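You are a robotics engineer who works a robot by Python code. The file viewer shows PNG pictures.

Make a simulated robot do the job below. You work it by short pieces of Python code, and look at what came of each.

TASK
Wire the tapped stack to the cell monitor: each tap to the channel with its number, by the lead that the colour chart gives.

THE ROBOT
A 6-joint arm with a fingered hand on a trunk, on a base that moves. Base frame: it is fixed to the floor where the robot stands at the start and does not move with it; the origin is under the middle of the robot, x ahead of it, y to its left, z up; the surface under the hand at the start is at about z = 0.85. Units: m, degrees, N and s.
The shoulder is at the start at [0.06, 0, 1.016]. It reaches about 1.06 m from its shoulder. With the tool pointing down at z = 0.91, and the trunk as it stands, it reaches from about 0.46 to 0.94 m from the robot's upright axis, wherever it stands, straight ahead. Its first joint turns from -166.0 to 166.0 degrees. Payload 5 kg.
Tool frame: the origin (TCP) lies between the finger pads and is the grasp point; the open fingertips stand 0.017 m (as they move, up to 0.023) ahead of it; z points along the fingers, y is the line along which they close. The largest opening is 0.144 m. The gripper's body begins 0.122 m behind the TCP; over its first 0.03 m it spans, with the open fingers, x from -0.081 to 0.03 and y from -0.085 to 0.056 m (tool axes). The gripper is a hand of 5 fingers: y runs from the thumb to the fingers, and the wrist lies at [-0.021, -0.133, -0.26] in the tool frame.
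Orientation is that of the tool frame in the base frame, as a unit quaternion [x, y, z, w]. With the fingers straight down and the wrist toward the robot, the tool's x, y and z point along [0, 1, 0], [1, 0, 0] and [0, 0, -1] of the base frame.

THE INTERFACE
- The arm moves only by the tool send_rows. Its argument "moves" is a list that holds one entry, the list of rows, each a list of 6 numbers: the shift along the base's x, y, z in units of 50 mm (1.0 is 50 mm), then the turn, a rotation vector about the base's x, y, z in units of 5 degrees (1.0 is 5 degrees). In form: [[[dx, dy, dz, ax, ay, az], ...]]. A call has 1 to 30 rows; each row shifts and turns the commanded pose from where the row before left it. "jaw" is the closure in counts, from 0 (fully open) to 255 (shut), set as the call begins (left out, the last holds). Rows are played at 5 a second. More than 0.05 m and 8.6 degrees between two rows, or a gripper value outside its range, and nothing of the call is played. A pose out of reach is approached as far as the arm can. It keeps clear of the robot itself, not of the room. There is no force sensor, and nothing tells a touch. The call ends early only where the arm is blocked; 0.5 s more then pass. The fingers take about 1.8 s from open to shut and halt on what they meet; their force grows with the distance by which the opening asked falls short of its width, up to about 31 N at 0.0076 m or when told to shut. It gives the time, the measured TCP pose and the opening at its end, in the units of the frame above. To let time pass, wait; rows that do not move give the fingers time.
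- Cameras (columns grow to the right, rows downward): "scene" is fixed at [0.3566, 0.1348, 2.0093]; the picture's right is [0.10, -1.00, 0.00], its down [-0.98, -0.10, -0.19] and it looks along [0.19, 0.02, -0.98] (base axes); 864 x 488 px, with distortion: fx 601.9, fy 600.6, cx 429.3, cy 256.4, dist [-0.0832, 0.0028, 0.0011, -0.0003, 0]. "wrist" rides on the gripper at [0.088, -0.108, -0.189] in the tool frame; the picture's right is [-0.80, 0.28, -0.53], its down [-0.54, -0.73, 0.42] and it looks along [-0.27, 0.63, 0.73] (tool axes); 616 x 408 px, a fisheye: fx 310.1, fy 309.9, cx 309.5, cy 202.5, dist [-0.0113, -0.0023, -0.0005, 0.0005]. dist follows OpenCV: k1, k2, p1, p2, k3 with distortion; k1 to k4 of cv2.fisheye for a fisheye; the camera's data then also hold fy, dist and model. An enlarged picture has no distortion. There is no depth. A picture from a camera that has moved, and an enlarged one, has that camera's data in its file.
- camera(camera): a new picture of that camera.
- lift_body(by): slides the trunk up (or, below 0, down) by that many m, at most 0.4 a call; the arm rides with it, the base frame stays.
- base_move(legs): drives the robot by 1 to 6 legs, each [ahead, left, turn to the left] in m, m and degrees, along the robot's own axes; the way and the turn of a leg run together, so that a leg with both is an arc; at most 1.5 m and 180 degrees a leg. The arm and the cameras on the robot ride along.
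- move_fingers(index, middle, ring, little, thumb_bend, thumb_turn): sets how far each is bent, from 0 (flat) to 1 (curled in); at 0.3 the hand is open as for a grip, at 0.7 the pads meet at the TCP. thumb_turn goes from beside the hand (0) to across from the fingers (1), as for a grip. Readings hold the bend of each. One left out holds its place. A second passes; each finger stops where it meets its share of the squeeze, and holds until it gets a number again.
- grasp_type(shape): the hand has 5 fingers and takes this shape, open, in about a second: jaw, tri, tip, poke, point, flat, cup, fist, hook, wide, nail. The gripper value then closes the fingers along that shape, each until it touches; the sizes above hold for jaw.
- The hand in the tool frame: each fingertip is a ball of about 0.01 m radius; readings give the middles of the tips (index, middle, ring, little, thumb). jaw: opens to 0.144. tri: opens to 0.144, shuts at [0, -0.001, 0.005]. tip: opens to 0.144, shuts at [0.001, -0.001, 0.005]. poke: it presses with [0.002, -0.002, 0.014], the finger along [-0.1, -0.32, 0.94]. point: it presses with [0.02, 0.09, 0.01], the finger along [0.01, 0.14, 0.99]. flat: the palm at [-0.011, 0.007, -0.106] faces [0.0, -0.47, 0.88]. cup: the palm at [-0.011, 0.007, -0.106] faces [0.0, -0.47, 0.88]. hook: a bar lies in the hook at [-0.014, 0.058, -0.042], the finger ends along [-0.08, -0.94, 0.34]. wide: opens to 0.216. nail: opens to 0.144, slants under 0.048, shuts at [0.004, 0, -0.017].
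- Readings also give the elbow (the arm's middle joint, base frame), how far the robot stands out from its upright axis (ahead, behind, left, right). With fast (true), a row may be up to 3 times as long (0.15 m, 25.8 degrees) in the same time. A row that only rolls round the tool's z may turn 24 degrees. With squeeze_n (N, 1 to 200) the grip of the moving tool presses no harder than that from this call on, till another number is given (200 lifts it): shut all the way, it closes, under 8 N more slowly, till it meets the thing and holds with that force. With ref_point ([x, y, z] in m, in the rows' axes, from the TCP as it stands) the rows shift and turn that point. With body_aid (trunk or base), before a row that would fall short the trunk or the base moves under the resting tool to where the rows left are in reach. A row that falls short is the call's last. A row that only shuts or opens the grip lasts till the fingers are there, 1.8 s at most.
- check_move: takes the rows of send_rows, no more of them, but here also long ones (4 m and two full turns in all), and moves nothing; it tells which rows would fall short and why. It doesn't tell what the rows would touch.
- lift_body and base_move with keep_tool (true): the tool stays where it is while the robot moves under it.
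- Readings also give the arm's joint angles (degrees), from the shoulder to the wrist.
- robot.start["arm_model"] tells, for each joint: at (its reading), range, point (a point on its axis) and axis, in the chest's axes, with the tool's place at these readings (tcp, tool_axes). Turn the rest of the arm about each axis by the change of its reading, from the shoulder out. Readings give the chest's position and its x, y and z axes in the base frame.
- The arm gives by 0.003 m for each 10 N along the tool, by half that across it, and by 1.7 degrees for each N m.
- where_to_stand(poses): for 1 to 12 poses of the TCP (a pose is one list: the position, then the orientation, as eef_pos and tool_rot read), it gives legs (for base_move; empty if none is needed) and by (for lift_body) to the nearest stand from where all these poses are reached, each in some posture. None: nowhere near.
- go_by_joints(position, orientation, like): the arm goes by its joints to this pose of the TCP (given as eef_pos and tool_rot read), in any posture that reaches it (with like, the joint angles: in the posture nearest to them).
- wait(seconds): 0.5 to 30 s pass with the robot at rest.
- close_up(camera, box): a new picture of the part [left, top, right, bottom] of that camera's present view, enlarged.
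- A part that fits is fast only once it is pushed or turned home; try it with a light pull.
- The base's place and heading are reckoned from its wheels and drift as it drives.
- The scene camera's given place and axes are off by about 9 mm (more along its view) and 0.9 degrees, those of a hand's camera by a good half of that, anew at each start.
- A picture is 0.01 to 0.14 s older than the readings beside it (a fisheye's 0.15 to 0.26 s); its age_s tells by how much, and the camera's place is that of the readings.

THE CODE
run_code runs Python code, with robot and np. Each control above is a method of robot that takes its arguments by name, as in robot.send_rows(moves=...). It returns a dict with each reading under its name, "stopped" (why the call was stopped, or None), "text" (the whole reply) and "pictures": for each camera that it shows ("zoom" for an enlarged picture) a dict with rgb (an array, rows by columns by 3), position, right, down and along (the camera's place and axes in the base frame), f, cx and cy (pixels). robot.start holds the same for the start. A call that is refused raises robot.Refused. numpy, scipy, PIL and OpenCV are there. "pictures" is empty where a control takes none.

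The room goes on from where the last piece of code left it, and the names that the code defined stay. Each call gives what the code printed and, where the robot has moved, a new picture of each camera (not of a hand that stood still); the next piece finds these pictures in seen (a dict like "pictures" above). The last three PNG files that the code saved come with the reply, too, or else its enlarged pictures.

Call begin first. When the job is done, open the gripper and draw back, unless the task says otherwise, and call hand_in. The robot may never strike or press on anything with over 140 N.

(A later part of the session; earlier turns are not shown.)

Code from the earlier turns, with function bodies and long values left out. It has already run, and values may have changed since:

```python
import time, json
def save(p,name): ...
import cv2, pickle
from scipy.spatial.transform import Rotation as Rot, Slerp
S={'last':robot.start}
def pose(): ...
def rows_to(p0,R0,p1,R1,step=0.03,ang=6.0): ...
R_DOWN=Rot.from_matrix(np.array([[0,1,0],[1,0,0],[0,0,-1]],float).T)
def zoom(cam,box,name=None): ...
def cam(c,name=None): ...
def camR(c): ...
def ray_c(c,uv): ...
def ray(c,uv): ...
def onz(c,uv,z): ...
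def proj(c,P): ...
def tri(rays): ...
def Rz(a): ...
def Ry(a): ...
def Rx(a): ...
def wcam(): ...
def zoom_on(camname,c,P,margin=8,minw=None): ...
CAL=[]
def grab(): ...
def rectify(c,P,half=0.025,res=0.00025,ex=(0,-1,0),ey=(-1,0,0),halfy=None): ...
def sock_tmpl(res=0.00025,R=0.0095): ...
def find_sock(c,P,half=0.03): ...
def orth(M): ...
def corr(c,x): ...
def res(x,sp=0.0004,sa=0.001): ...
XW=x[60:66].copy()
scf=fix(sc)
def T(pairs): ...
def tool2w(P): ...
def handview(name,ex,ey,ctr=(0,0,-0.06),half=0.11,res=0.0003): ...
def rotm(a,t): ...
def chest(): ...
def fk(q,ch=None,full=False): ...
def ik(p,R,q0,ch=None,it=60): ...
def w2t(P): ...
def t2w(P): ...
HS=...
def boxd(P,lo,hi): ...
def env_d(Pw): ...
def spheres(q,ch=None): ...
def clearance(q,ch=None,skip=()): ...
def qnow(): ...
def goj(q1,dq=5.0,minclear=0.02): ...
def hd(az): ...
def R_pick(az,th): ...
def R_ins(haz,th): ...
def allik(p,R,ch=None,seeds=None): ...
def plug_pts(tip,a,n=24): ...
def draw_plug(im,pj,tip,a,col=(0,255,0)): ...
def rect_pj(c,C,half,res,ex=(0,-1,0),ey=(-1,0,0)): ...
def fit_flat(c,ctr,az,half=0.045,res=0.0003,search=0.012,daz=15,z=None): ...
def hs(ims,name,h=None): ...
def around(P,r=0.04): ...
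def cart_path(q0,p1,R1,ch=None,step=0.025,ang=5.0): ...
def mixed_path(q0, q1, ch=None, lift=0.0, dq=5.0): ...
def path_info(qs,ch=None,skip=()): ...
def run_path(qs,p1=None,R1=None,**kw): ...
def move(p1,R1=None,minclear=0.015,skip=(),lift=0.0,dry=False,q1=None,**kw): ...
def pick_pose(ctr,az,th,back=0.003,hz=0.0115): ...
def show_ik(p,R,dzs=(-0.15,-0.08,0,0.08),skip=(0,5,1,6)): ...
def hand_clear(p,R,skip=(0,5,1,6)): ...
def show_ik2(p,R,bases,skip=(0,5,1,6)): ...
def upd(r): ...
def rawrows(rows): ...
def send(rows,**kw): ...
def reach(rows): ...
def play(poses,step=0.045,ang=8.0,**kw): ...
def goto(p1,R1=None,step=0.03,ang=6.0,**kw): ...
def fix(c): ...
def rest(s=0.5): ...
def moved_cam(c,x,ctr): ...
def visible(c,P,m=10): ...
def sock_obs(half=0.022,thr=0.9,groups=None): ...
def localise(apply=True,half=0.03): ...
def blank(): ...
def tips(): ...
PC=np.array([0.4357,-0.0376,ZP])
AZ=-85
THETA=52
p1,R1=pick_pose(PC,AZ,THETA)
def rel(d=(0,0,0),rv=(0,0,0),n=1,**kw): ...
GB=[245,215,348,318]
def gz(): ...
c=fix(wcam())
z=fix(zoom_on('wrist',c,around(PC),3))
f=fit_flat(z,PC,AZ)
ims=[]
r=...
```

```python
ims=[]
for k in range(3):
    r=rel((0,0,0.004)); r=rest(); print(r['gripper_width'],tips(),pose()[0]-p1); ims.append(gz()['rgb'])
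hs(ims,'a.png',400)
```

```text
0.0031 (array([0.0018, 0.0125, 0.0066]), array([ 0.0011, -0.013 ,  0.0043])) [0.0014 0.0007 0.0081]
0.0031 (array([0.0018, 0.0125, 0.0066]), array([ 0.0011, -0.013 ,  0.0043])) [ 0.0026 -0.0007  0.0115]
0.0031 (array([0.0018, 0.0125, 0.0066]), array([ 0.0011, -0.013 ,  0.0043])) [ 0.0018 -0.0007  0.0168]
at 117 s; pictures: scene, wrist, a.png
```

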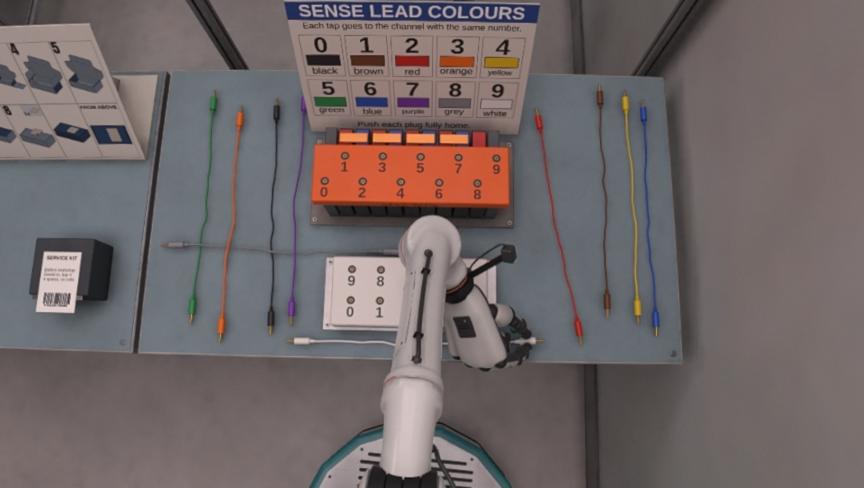

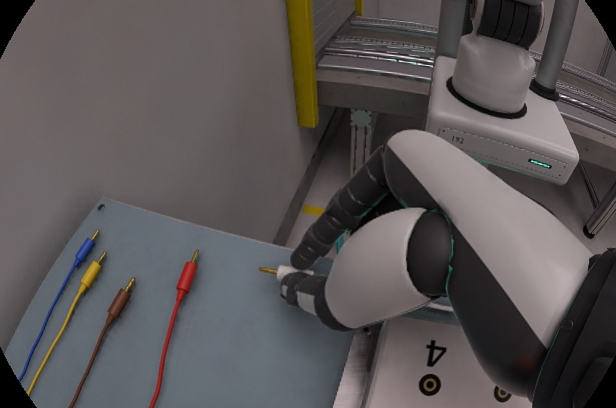

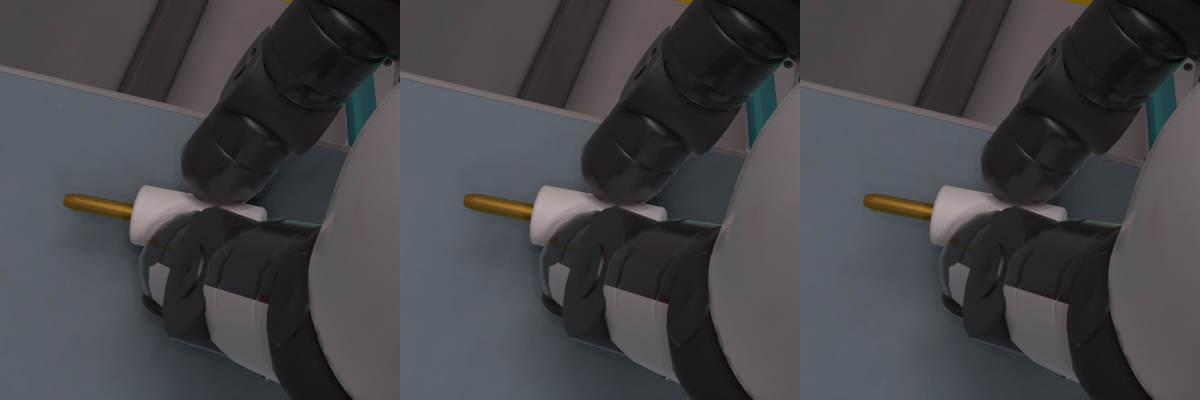

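```python
def grads(c):
    if 'g' not in c:
        lab=cv2.cvtColor(cv2.GaussianBlur(np.asarray(c['rgb']).astype(np.uint8),(0,0),1.0),cv2.COLOR_RGB2LAB).astype(np.float32)*np.array([0.5,1.5,1.5],np.float32)
        c['g']=(cv2.Sobel(lab,cv2.CV_32F,1,0),cv2.Sobel(lab,cv2.CV_32F,0,1)); c['lab']=lab
    return c['g']
def sil(c,tip,a,body=1.0,blen=0.028):
    # silhouette sample points (3D), outward normals (3D), weights
    v=c['position']-(tip-a*0.015); v/=np.linalg.norm(v); e=np.cross(a,v); e/=np.linalg.norm(e); f=np.cross(e,a)  # f: toward the camera, across the axis
    P=[];N=[];Wt=[]; ca=v@a; sa=v@f
    smax=0.018-(0.0065*max(0,-ca)/sa)-0.0005
    for s in np.linspace(0.003,max(0.004,smax),12):
        for sg in (1,-1): P.append(tip-a*s+sg*e*0.0018); N.append(sg*e); Wt.append(1.0)
    for o in (-0.0006,0,0.0006): P.append(tip+e*o+a*0.0001); N.append(a); Wt.append(2.0)
    if body:
        for s in np.linspace(0.0195,0.018+blen-0.0015,10):
            for sg in (1,-1): P.append(tip-a*s+sg*e*0.0065); N.append(sg*e); Wt.append(body*0.7)
        for t in np.radians([-65,-50,-35,35,50,65]):
            for sg in ((1,-1) if ca>0.1 else (1,) if ca<0 else (-1,)):
                P.append(tip-a*0.018+0.0063*(e*np.sin(t)+sg*f*np.cos(t))); N.append(a); Wt.append(body*(1.0 if sg*ca<=0 else 0.3))
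    return np.array(P),np.array(N),np.array(Wt)
def edge_score(c,tip,a,body=1.0):
    gx,gy=grads(c); P,N,Wt=sil(c,tip,a,body); uv=proj(c,np.vstack([P,P+N*0.001])); n=len(P); nr=uv[n:]-uv[:n]; nr/=np.linalg.norm(nr,axis=1)[:,None]
    u=uv[:n,0].astype(np.float32)[None]; v=uv[:n,1].astype(np.float32)[None]
    g=cv2.remap(gx,u,v,cv2.INTER_LINEAR)[0]*nr[:,0:1]+cv2.remap(gy,u,v,cv2.INTER_LINEAR)[0]*nr[:,1:2]
    return float((np.sqrt(np.linalg.norm(g,axis=1))*Wt).sum()/Wt.sum())
def crop(c,P,r=0.035,size=330,plug=None,marks=()):
    uv=proj(c,P)[0]; h=r*c['f']/((np.array(P)-c['position'])@c['along']); s=size/(2*h)
    M=np.array([[s,0,size/2-s*uv[0]],[0,s,size/2-s*uv[1]]]); im=cv2.warpAffine(np.asarray(c['rgb']).astype(np.uint8),M,(size,size),flags=cv2.INTER_CUBIC)
    pj=lambda Q: proj(c,Q)@M[:,:2].T+M[:,2]
    if plug is not None: draw_plug(im,pj,*plug)
    for m in marks: cv2.drawMarker(im,tuple(np.round(pj(m)[0]).astype(int).tolist()),(255,0,0),cv2.MARKER_CROSS,9,1)
    return im
p,R=pose(); a0=hd(-84); tip0=tool2w([0.001,0,0.0055])+[0,0,-0.008]+a0*0.034
zs=fix(zoom_on('scene',scf,around(tip0,0.02),3,120)); zw=gz()
hs([crop(zs,tip0-a0*0.02,plug=(tip0,a0),size=450),crop(zw,tip0-a0*0.02,plug=(tip0,a0),size=450)],'a.png')
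```

```text
at 117 s; pictures: a.png
```

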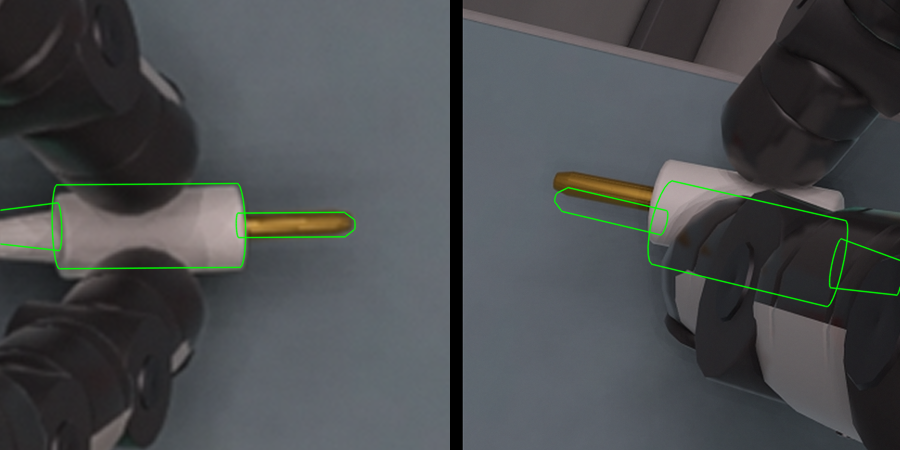

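```python
ims=[]
rel((0,0,-0.008)); rest()
for F in (14,22,31):
    r=rel(jaw=255,squeeze_n=F); r=rest(1.5); print(F,r['gripper_width'],tips(),pose()[0]-p1); ims.append(gz()['rgb'])
    if r['gripper_width']<0.0008: break
hs(ims,'a.png',400)
```

```text
14 0.0003 (array([0.0029, 0.0084, 0.0062]), array([ 0.0007, -0.0079,  0.004 ])) [0.0012 0.0004 0.0091]
at 120 s; pictures: scene, wrist, a.png
```

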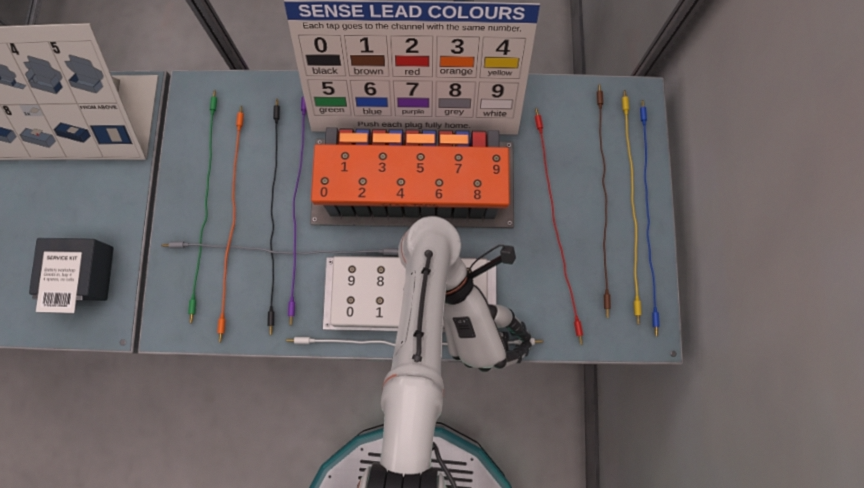

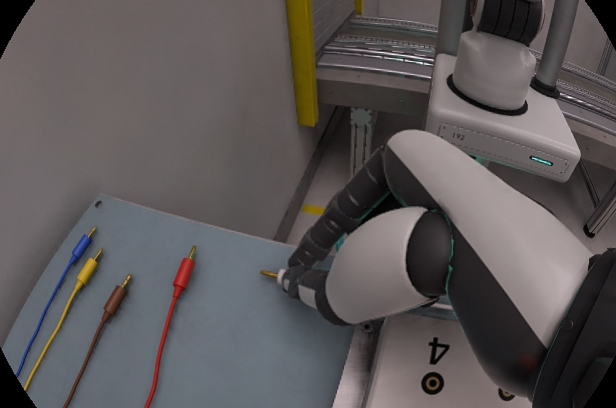

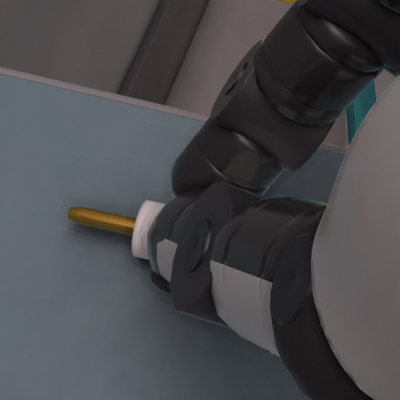

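```python
def tipgap(): a,b=tips(); return round(float(np.linalg.norm(a-b))*1000,1)
def others(): return np.array(S['last']['fingertips'])[1:4].ravel()
ims=[]
r=rel(jaw=215); rest(); print(r['gripper_width'],tips(),others())
c=fix(wcam()); z=fix(zoom_on('wrist',c,around(PC),3)); f=fit_flat(z,PC,AZ); print(f[:3],pose()[0]-p1)
PC=f[0]; p1,R1=pick_pose(PC,-85,THETA); 
goto(p1+[0,0,0.009],R1); rest(); print(pose()[0]-p1)
for k in range(4):
    rel((0,0,-0.0035)); rest(); print((pose()[0]-p1)*1000,tips(),others(),(pose()[1]*R1.inv()).as_rotvec(degrees=True))
ims.append(gz()['rgb'])
r=rel(jaw=255,squeeze_n=31)
for k in range(3):
    r=rest(); print(r['t'],r['gripper_width'],tipgap(),tips(),pose()[0]-p1)
ims.append(gz()['rgb'])
hs(ims,'a.png',400)
```

```text
0.023 (array([0.0015, 0.0209, 0.0058]), array([-0.0004, -0.0232,  0.0039])) [-0.012  -0.0047 -0.0658 -0.0351 -0.0105 -0.0792 -0.0526 -0.0121 -0.088 ]
(array([ 0.4335, -0.0396,  0.8575]), np.float64(-83.0), 9.300952390891192) [0.0012 0.0004 0.0091]
[ 0.0003 -0.0002  0.0092]
[ 1.9442 -0.3575  5.1756] (array([0.0015, 0.0209, 0.0058]), array([-0.0004, -0.0232,  0.0039])) [-0.012  -0.0047 -0.0658 -0.0351 -0.0105 -0.0792 -0.0526 -0.0121 -0.088 ] [0.1526 0.0573 0.1763]
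[0.0435 0.4409 1.3756] (array([0.0015, 0.0209, 0.0058]), array([ 0.0013, -0.0227,  0.0036])) [-0.012  -0.0047 -0.0658 -0.0351 -0.0105 -0.0792 -0.0526 -0.0121 -0.088 ] [ 0.2667 -0.1941  0.1766]
[ 0.9442 -0.3583  1.5756] (array([-0.0004,  0.0217,  0.0062]), array([ 0.0012, -0.0225,  0.0042])) [-0.012  -0.0047 -0.0658 -0.0351 -0.0105 -0.0792 -0.0526 -0.0121 -0.088 ] [ 0.0838 -0.123   0.4072]
[0.4439 0.0413 0.5756] (array([0.0008, 0.0199, 0.0057]), array([ 0.0019, -0.0224,  0.004 ])) [-0.012  -0.0047 -0.0658 -0.0351 -0.0105 -0.0792 -0.0526 -0.0121 -0.088 ] [-0.1654 -0.2899  0.2039]
129.7 0.0186 26.5 (array([0.002 , 0.0117, 0.0045]), array([ 0.0032, -0.0148,  0.0036])) [ 0.0017  0.0008 -0.0017]
130.2 0.0182 26.5 (array([0.002 , 0.0117, 0.0045]), array([ 0.0032, -0.0148,  0.0036])) [ 0.0017  0.0009 -0.0017]
130.7 0.0181 26.5 (array([0.002 , 0.0117, 0.0045]), array([ 0.0032, -0.0148,  0.0036])) [ 0.0016  0.0009 -0.0016]
at 131 s; pictures: scene, wrist, a.png
```

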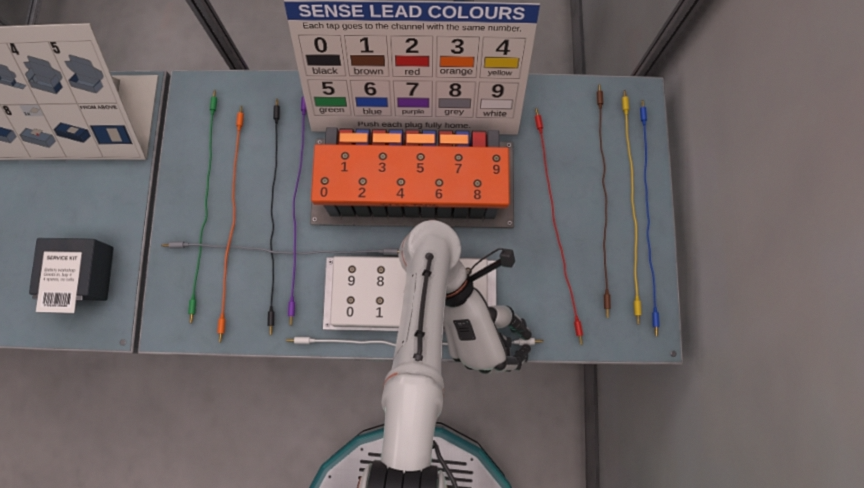

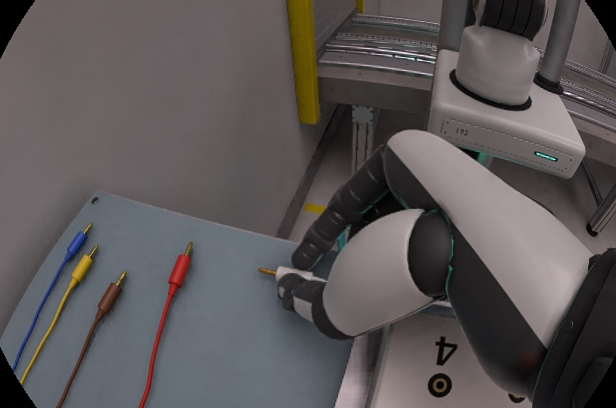

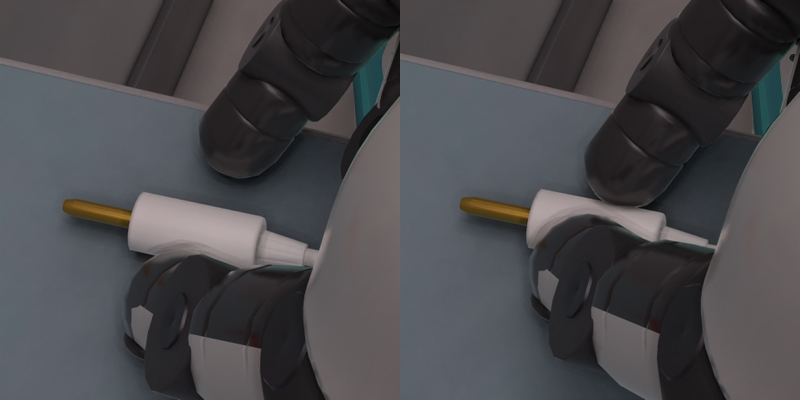

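```python
ims=[]
for k in range(3):
    r=rel((0,0,0.005)); r=rest(1.0); print(r['gripper_width'],tipgap(),tips(),r['bend'],pose()[0]-p1); ims.append(gz()['rgb'])
r=rest(5); print(r['gripper_width'],tipgap(),tips()); ims[1]=ims[2]; ims[2]=gz()['rgb']
zs=fix(zoom_on('scene',scf,around(tip0,0.02),3,120)); ims.append(crop(zs,tip0-a0*0.03,0.045,size=400))
hs(ims,'a.png',380)
```

```text
0.018 26.0 (array([0.002 , 0.0098, 0.004 ]), array([ 0.002 , -0.0162,  0.0031])) [0.7, 0.95, 0.97, 0.98, 0.65, 1.0] [0.0011 0.0008 0.0003]
0.0018 16.5 (array([0.0027, 0.0029, 0.0049]), array([ 0.0013, -0.0135,  0.004 ])) [0.71, 0.94, 0.96, 0.97, 0.68, 1.0] [ 0.0003 -0.0002  0.0059]
0.0002 15.1 (array([0.0044, 0.0029, 0.0054]), array([-0.0005, -0.0113,  0.0035])) [0.7, 0.97, 0.99, 1.0, 0.69, 1.0] [ 0.0006 -0.001   0.0097]
0.0002 13.3 (array([0.0027, 0.0026, 0.0046]), array([-0.0007, -0.0102,  0.0033]))
at 141 s; pictures: scene, wrist, a.png
```

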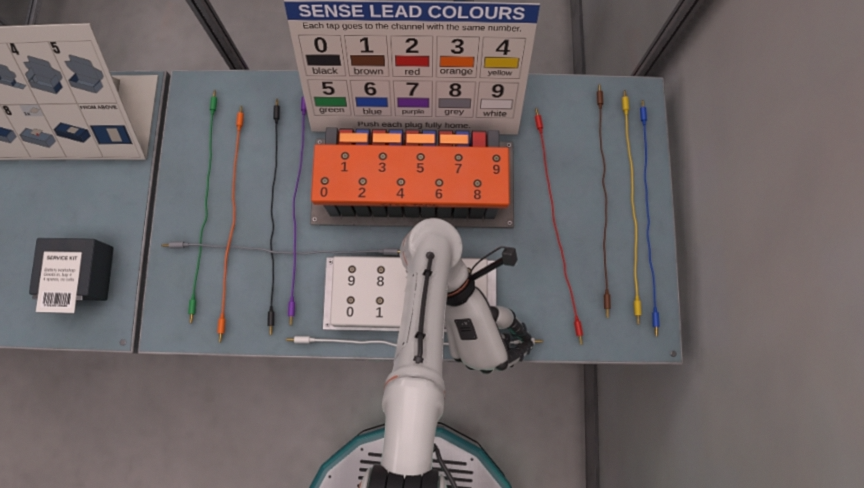

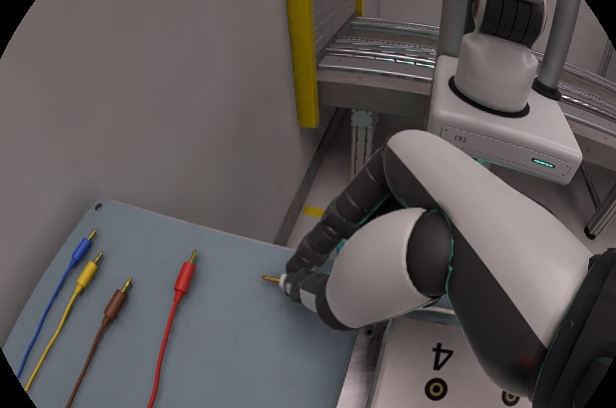

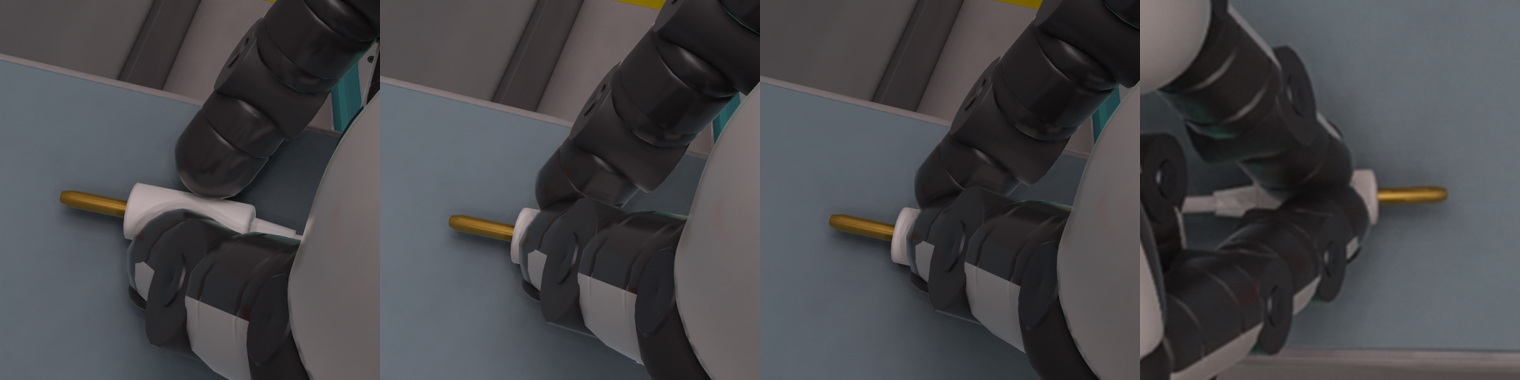

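```python
r=rel(jaw=215,squeeze_n=8); rel((0,0,0.05),n=3)
move(pose()[0]+[0.05,0.05,0.2])
print(move([0.55,0.2,1.3],Rz(0)*Rx(-80)*R_DOWN,dry=True))
move([0.55,0.2,1.3],Rx(-80)*R_DOWN)
r=upd(robot.grasp_type(shape='nail'))
ims=[]
for j in (190,215,235,255):
    r=rel(jaw=j); r=rest(1.0); print(j,r['gripper_width'],tipgap(),tips(),r['bend'])
    ims.append(handview('z.png',(0,0,1),(0,-1,0),ctr=(0,0,-0.03),half=0.05,res=0.00025))
hs(ims,'a.png',380); 
import os; os.remove('z.png')
```

```text
Traceback (most recent call last):
  File "code31", line 3, in <module>
    move(pose()[0]+[0.05,0.05,0.2])
    ~~~~^^^^^^^^^^^^^^^^^^^^^^^^^^^
  File "code18", line 46, in move
    if best is None: raise RuntimeError(f'no path {cands}')
                     ^^^^^^^^^^^^^^^^^^^^^^^^^^^^^^^^^^^^^^
RuntimeError: no path [None]
at 143 s; pictures: scene, wrist
```

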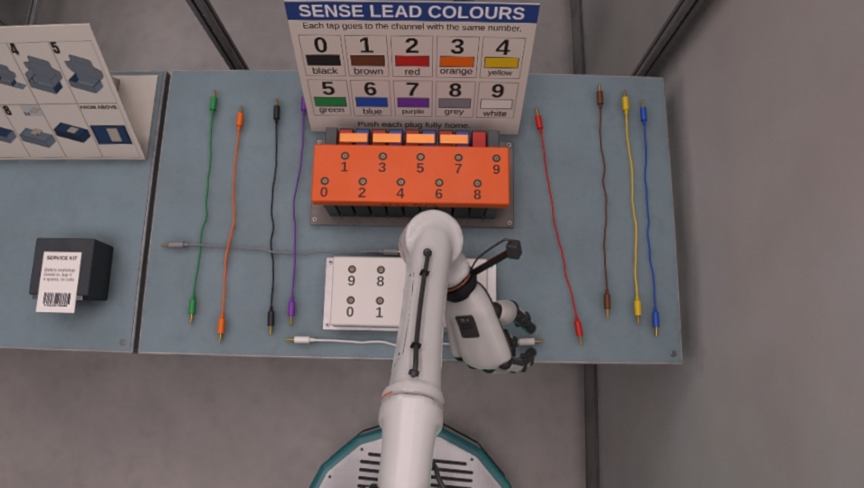

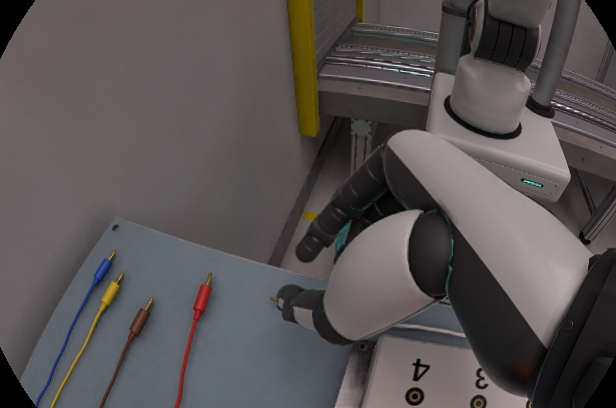

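```python
import os
move(pose()[0]+[0,0,0.08])
print(move([0.58,0.2,1.25],Rx(-75)*R_DOWN,dry=True))
move([0.58,0.2,1.25],Rx(-75)*R_DOWN)
r=upd(robot.grasp_type(shape='nail'))
ims=[]
for j in (190,215,235,255):
    r=rel(jaw=j); r=rest(1.0); print(j,r['gripper_width'],tipgap(),tips(),r['bend'])
    ims.append(handview('z.png',(0,0,1),(0,-1,0),ctr=(0,0,-0.03),half=0.05,res=0.00025))
hs(ims,'a.png',380); os.remove('z.png')
```

```text
{'n': 32, 'clear': (0.1205, 'mon', 5), 'margin': 29.7, 'q6': 99.2, 'end': [-31, 20, 75, -109, 99, -18]}
190 0.0377 59.1 (array([ 0.0029,  0.0289, -0.0168]), array([ 0.0031, -0.0302, -0.018 ])) [0.7, 0.93, 0.95, 0.96, 0.48, 1.0]
215 0.0225 45.7 (array([ 0.0039,  0.0227, -0.0158]), array([ 0.0034, -0.0229, -0.0179])) [0.72, 0.93, 0.95, 0.96, 0.49, 1.0]
235 0.0107 33.6 (array([ 0.0048,  0.0169, -0.0148]), array([ 0.0033, -0.0166, -0.0167])) [0.73, 0.93, 0.95, 0.96, 0.53, 1.0]
255 0.0 16.3 (array([ 0.0047,  0.0064, -0.0164]), array([ 0.0035, -0.0095, -0.0197])) [0.75, 1.0, 1.0, 1.0, 0.57, 1.0]
at 163 s; pictures: scene, wrist, a.png
```

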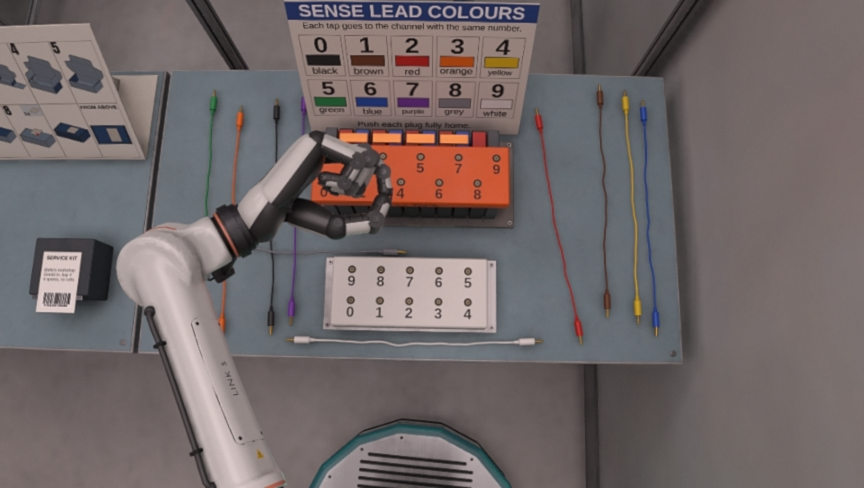

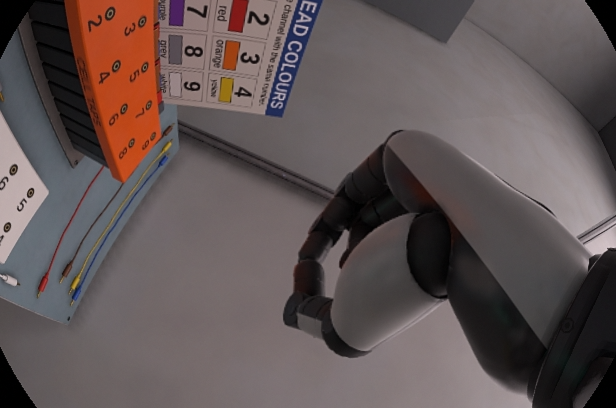

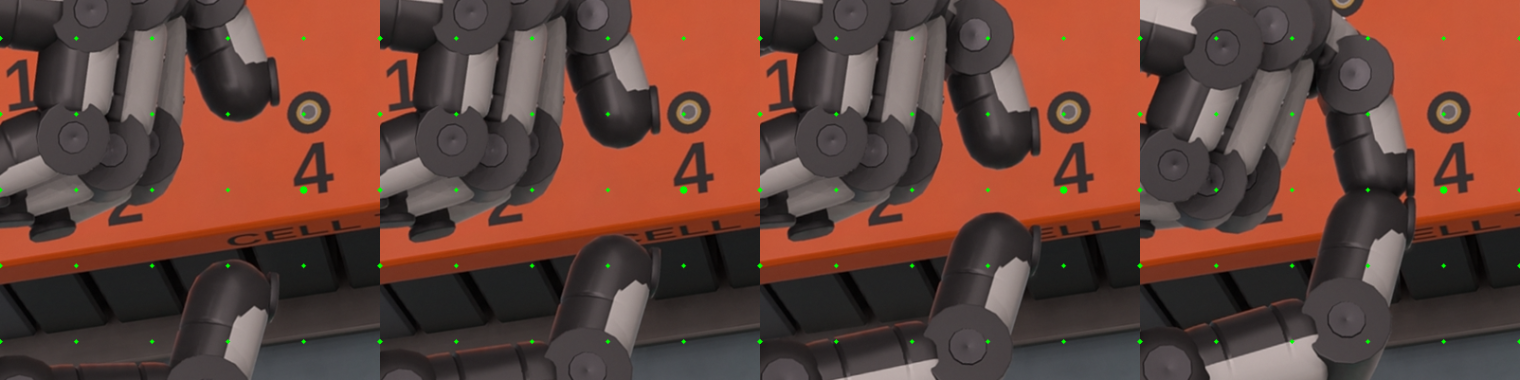

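```python
HS_TIP=HS.copy()
HS_NAIL=HS.copy()
HS_NAIL[0]=(0.004,0.02,-0.016,0.010); HS_NAIL[1]=(0.005,0.044,-0.022,0.011); HS_NAIL[2]=(0.008,0.058,-0.052,0.012); HS_NAIL[3]=(0.012,0.054,-0.08,0.012)
HS_NAIL[5]=(0.003,-0.02,-0.017,0.010); HS_NAIL[6]=(0.003,-0.048,-0.026,0.012); HS_NAIL[7]=(0.006,-0.06,-0.072,0.015); HS_NAIL[8]=(0.008,-0.046,-0.10,0.024)
for H in (HS_TIP,HS_NAIL):
    H[10]=(-0.012,0.036,-0.045,0.011); H[11]=(-0.012,0.006,-0.045,0.010); H[12]=(-0.037,0.034,-0.051,0.011); H[13]=(-0.036,0.002,-0.056,0.010); H[14]=(-0.06,0.026,-0.062,0.011); H[15]=(-0.055,0.0,-0.066,0.010)
HS=HS_NAIL; TIPC=np.array([0.004,0,-0.0165])
r=rel(jaw=215); 
move([0.55,0.1,1.15],Rz(-40)*R_DOWN); rest(); localise()
THETA=60; p1,R1=pick_pose(PC,-85,THETA); print(hand_clear(p1,R1))
move(p1+[0,0,0.12],R1); move(p1+[0,0,0.02],R1,minclear=0.005); rest()
c=fix(wcam()); z=fix(zoom_on('wrist',c,around(PC),3)); f=fit_flat(z,PC,AZ); print(f[:3],pose()[0]-p1,tips())
GB=[250,215,353,318]
ims=[f[3]]
PC=f[0]; p1,R1=pick_pose(PC,-85,THETA); 
goto(p1+[0,0,0.009],R1); rest(); print(pose()[0]-p1)
for k in range(4):
    rel((0,0,-0.0035)); rest(); print((pose()[0]-p1)*1000,tips(),others(),(pose()[1]*R1.inv()).as_rotvec(degrees=True))
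ims.append(gz()['rgb']); hs(ims,'a.png',400)
```

```text
localise n 20 shift mm [1.2 0.7 0.1] deg [ 0.01 -0.01  0.02] rms 0.13
(0.0079, 'table', 14)
(array([ 0.436 , -0.0389,  0.8575]), np.float64(-82.0), 8.859332712272264) [-0.0002  0.0026  0.0192] (array([ 0.0039,  0.0222, -0.0165]), array([ 0.0024, -0.0231, -0.0184]))
[0.0018 0.0004 0.0094]
[-0.0169 -1.7265  4.8894] (array([ 0.0039,  0.0222, -0.0165]), array([ 0.0024, -0.0231, -0.0184])) [-0.013  -0.0055 -0.0679 -0.0341 -0.01   -0.0782 -0.0515 -0.0124 -0.0882] [-0.199   0.0392  0.2596]
[-0.2183 -0.5267  2.2894] (array([ 0.0039,  0.0222, -0.0165]), array([ 0.0024, -0.0231, -0.0184])) [-0.013  -0.0055 -0.0679 -0.0341 -0.01   -0.0782 -0.0515 -0.0124 -0.0882] [-0.199   0.0392  0.2596]
[ 0.7834 -1.9255 -1.9106] (array([ 0.0039,  0.0222, -0.0165]), array([ 0.0034, -0.0224, -0.0179])) [-0.013  -0.0055 -0.0679 -0.0341 -0.01   -0.0782 -0.0515 -0.0124 -0.0882] [-0.192  -0.1172  0.3015]
[ 0.6836 -2.1256 -2.0106] (array([ 0.0031,  0.0219, -0.0165]), array([ 0.0034, -0.0224, -0.0179])) [-0.013  -0.0055 -0.0679 -0.0341 -0.01   -0.0782 -0.0515 -0.0124 -0.0882] [-0.3413 -0.2804  0.3415]
at 182 s; pictures: scene, wrist, a.png
```

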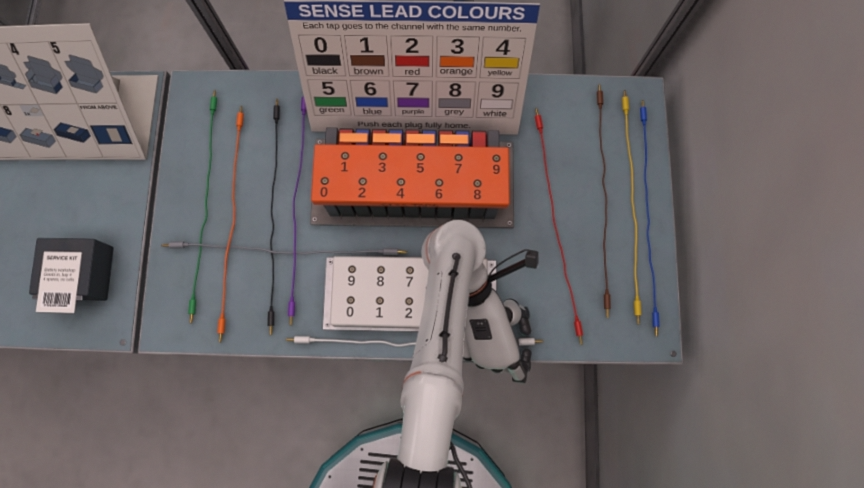

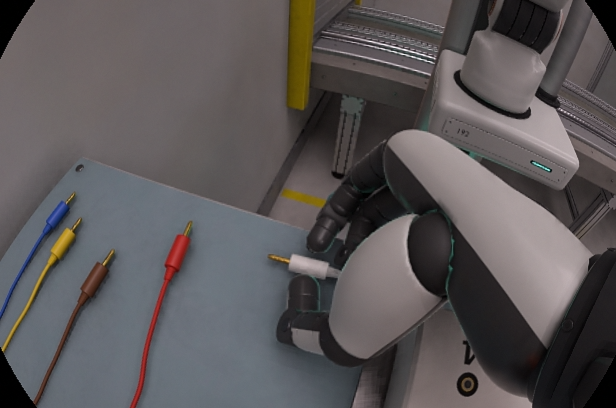

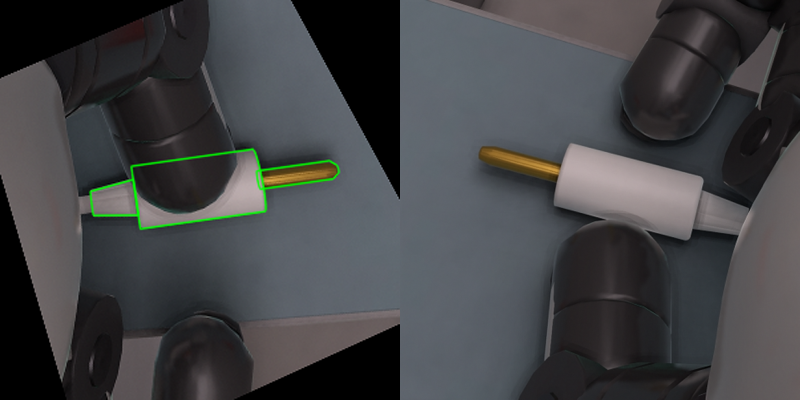

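```python
ims=[]
r=rel(jaw=255,squeeze_n=10)
for k in range(2):
    r=rest(); print(r['t'],r['gripper_width'],tipgap(),tips(),pose()[0]-p1)
ims.append(gz()['rgb'])
for k in range(3):
    r=rel((0,0,0.004)); r=rest(); print(r['gripper_width'],tipgap(),tips(),pose()[0]-p1)
ims.append(gz()['rgb'])
r=rest(5); print(r['gripper_width'],tipgap(),tips()); ims.append(gz()['rgb'])
zs=fix(zoom_on('scene',scf,around(tip0,0.02),3,120)); ims.append(crop(zs,tip0-a0*0.03,0.045,size=400))
hs(ims,'a.png',380)
```

```text
183.8 0.0082 28.9 (array([ 0.0043,  0.0114, -0.0158]), array([ 0.0048, -0.0173, -0.0187])) [ 0.0011 -0.0004 -0.0022]
184.3 0.0077 27.1 (array([ 0.005 ,  0.0097, -0.0168]), array([ 0.0048, -0.0173, -0.0187])) [ 0.0015 -0.0004 -0.0023]
0.0059 28.0 (array([ 0.0052,  0.0113, -0.016 ]), array([ 0.0046, -0.0166, -0.0179])) [-0.0005 -0.0022 -0.001 ]
0.0059 28.0 (array([ 0.0052,  0.0113, -0.016 ]), array([ 0.0046, -0.0166, -0.0179])) [-0.0006 -0.0024  0.003 ]
0.0059 28.0 (array([ 0.0052,  0.0113, -0.016 ]), array([ 0.0046, -0.0166, -0.0179])) [-0.0016 -0.002   0.0067]
0.0059 28.0 (array([ 0.0052,  0.0113, -0.016 ]), array([ 0.0046, -0.0166, -0.0179]))
at 193 s; pictures: scene, wrist, a.png
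```

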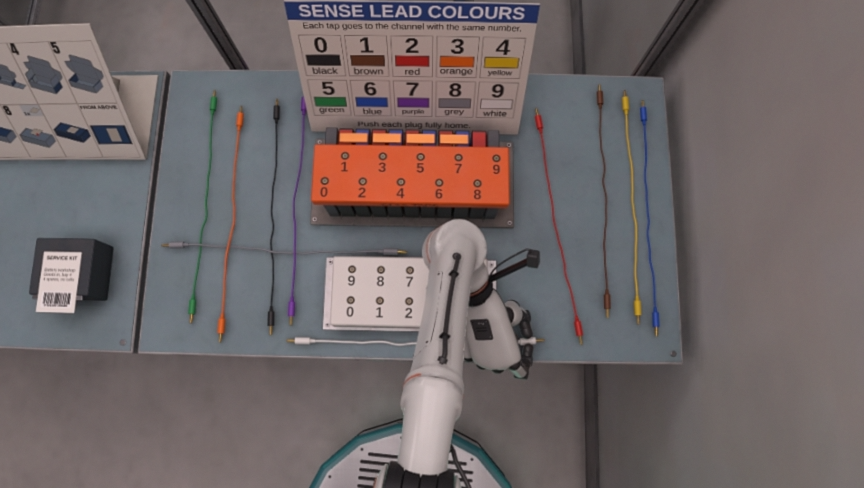

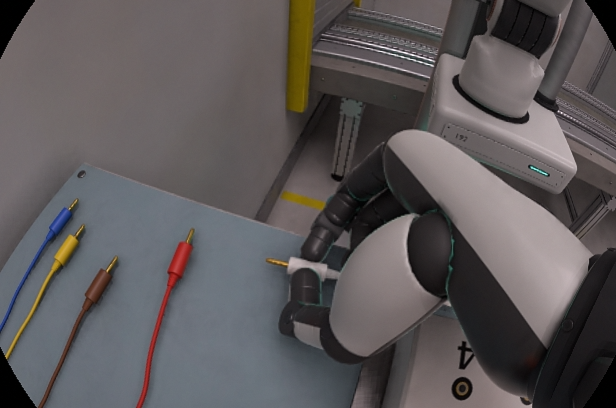

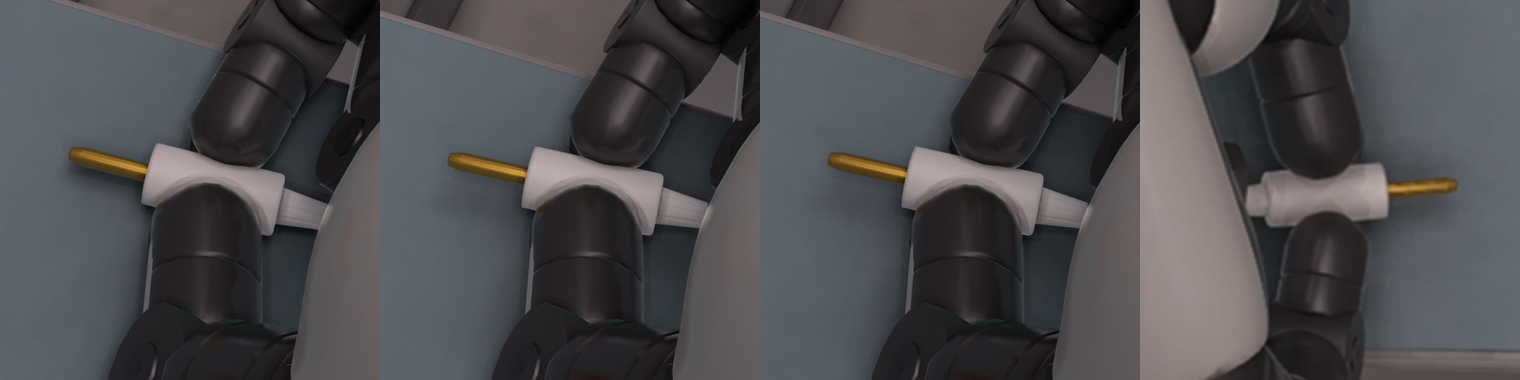

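```python
ims=[]
rel((0,0,-0.004)); rest()
for F in (16,24):
    r=rel(squeeze_n=F); r=rest(2); print(F,r['gripper_width'],tipgap(),tips(),pose()[0]-p1); ims.append(gz()['rgb'])
    if tipgap()<21: break
r=rest(5); print(r['gripper_width'],tipgap(),tips()); ims.append(gz()['rgb'])
hs(ims,'a.png',380)
```

```text
16 0.0053 28.0 (array([ 0.0052,  0.0113, -0.016 ]), array([ 0.0046, -0.0166, -0.0179])) [-0.0017 -0.002   0.0029]
24 0.004 26.4 (array([ 0.0048,  0.0103, -0.0166]), array([ 0.003 , -0.016 , -0.0185])) [-0.0017 -0.002   0.0029]
0.004 26.4 (array([ 0.0048,  0.0103, -0.0166]), array([ 0.003 , -0.016 , -0.0185]))
at 204 s; pictures: scene, wrist, a.png
```

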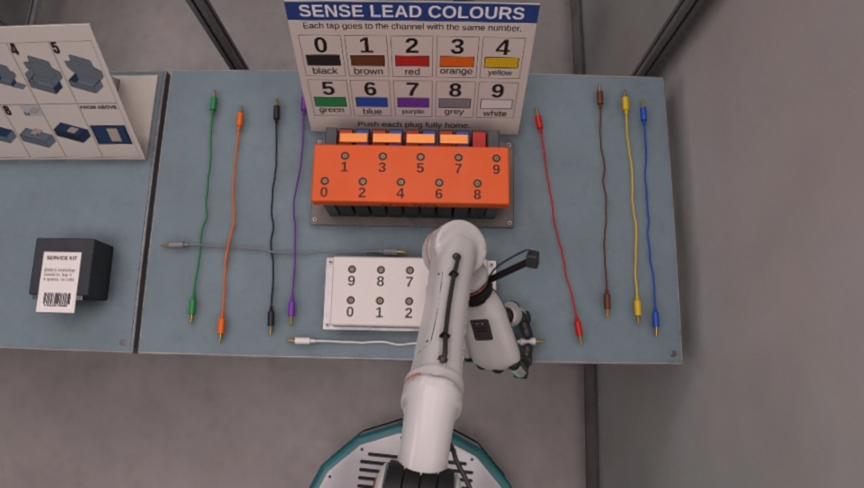

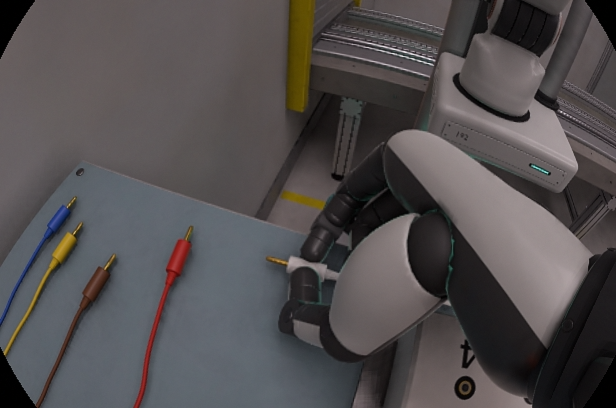

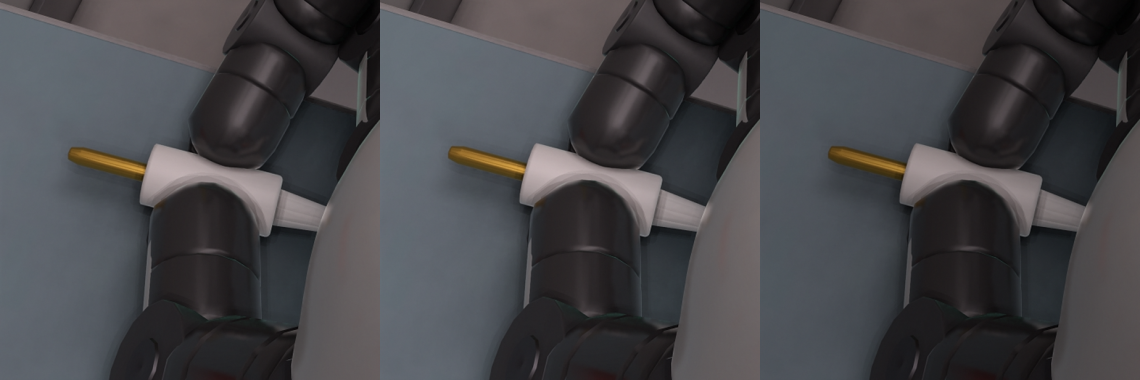

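```python
from scipy.optimize import minimize
def a_of(th,ps): 
    th,ps=np.radians([th,ps]); return np.array([np.sin(th)*np.cos(ps),np.sin(ps),np.cos(th)*np.cos(ps)])
def tool_of_cam(c):
    # tool pose consistent with this (fixed) wrist picture
    Rc=camR(c); Rt=Rc@RCT.T; return c['position']-Rt@PCT, Rt
# camera mount in the tool frame, averaged over the calibration views
_R=Rot.from_matrix([d['R'].as_matrix().T@camR(corr(d['full'],XW)) for d in CAL]).mean(); RCT=_R.as_matrix()
PCT=np.mean([d['R'].inv().apply(corr(d['full'],XW)['position']-d['p']) for d in CAL],0); print(PCT,np.std([d['R'].inv().apply(corr(d['full'],XW)['position']-d['p']) for d in CAL],0))
def in_tool(c,cw):
    p,R=tool_of_cam(cw); d=dict(c); d['position']=R.T@(c['position']-p)
    for k in ('right','down','along'): d[k]=R.T@c[k]
    return d
def held_from(x):
    # x: theta, psi, along (tip ahead of pinch), out (offset), y   [deg, deg, mm, mm, mm]
    a=a_of(x[0],x[1]); dn=np.array([-np.cos(np.radians(x[0])),0,np.sin(np.radians(x[0]))])
    return np.array([0.004,0,-0.0172])+a*x[2]/1000+dn*x[3]/1000+np.array([0,x[4]/1000,0]),a
def fit_held(views,x0,sig=(8,5,5,2,2),rng=None,n=900,wts=None,seed=0,prior=0.15):
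    x0=np.array(x0,float); sig=np.array(sig,float); rs=np.random.RandomState(seed); wts=wts or [1]*len(views)
    def f(x):
        t,a=held_from(x); return -sum(w*edge_score(c,t,a) for c,w in zip(views,wts))+prior*np.sum(((x-x0)/sig)**2)
    X=x0+rs.randn(n,5)*(sig if rng is None else np.array(rng)); X[0]=x0; F=np.array([f(x) for x in X]); best=None
    for i in np.argsort(F)[:5]:
        s=minimize(f,X[i],method='Nelder-Mead',options=dict(initial_simplex=np.vstack([X[i],X[i]+np.diag([3,2,1,0.8,0.5])]),xatol=0.03,fatol=1e-3,maxfev=500))
        if best is None or s.fun<best.fun: best=s
    t,a=held_from(best.x); return best.x,t,a,[round(edge_score(c,t,a),1) for c in views]
rel(squeeze_n=18)
rel((0,0,0.03),n=4); rel((0.02,0,0.09),n=5); rest(1)
print(tipgap(),tips())
zw=gz(); zt=in_tool(zw,zw); 
ymid=(tips()[0][1]+tips()[1][1])/2*1000
t0=time.time(); x,t,a,s=fit_held([zt],[60,0,33,4,ymid]); print(x,t,a,s,time.time()-t0)
ims=[crop(zt,t-a*0.025,plug=(t,a),size=400)]
zs=in_tool(fix(zoom_on('scene',scf,around(tool2w(t-a*0.02),0.02),3,120)),zw)
ims.append(crop(zs,t-a*0.025,plug=(t,a),size=400))
x,t,a,s=fit_held([zt,zs],x); print(x,t,a,s)
ims+=[crop(zt,t-a*0.025,plug=(t,a),size=400),crop(zs,t-a*0.025,plug=(t,a),size=400)]
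hs(ims,'a.png',380)
```

```text
[ 0.0885 -0.1081 -0.1994] [0.001  0.0006 0.001 ]
27.7 (array([ 0.0049,  0.0115, -0.0158]), array([ 0.003 , -0.016 , -0.0185]))
[60.6899  0.0568 33.0251  4.2901 -3.706 ] [ 0.0307 -0.0037  0.0027] [0.872  0.001  0.4895] [7.0] 3.1328022480010986
[61.1168 -0.3173 32.9981  5.0805 -3.2166] [ 0.0304 -0.0034  0.0032] [ 0.8756 -0.0055  0.483 ] [6.9, 8.4]
at 208 s; pictures: scene, wrist, a.png
```

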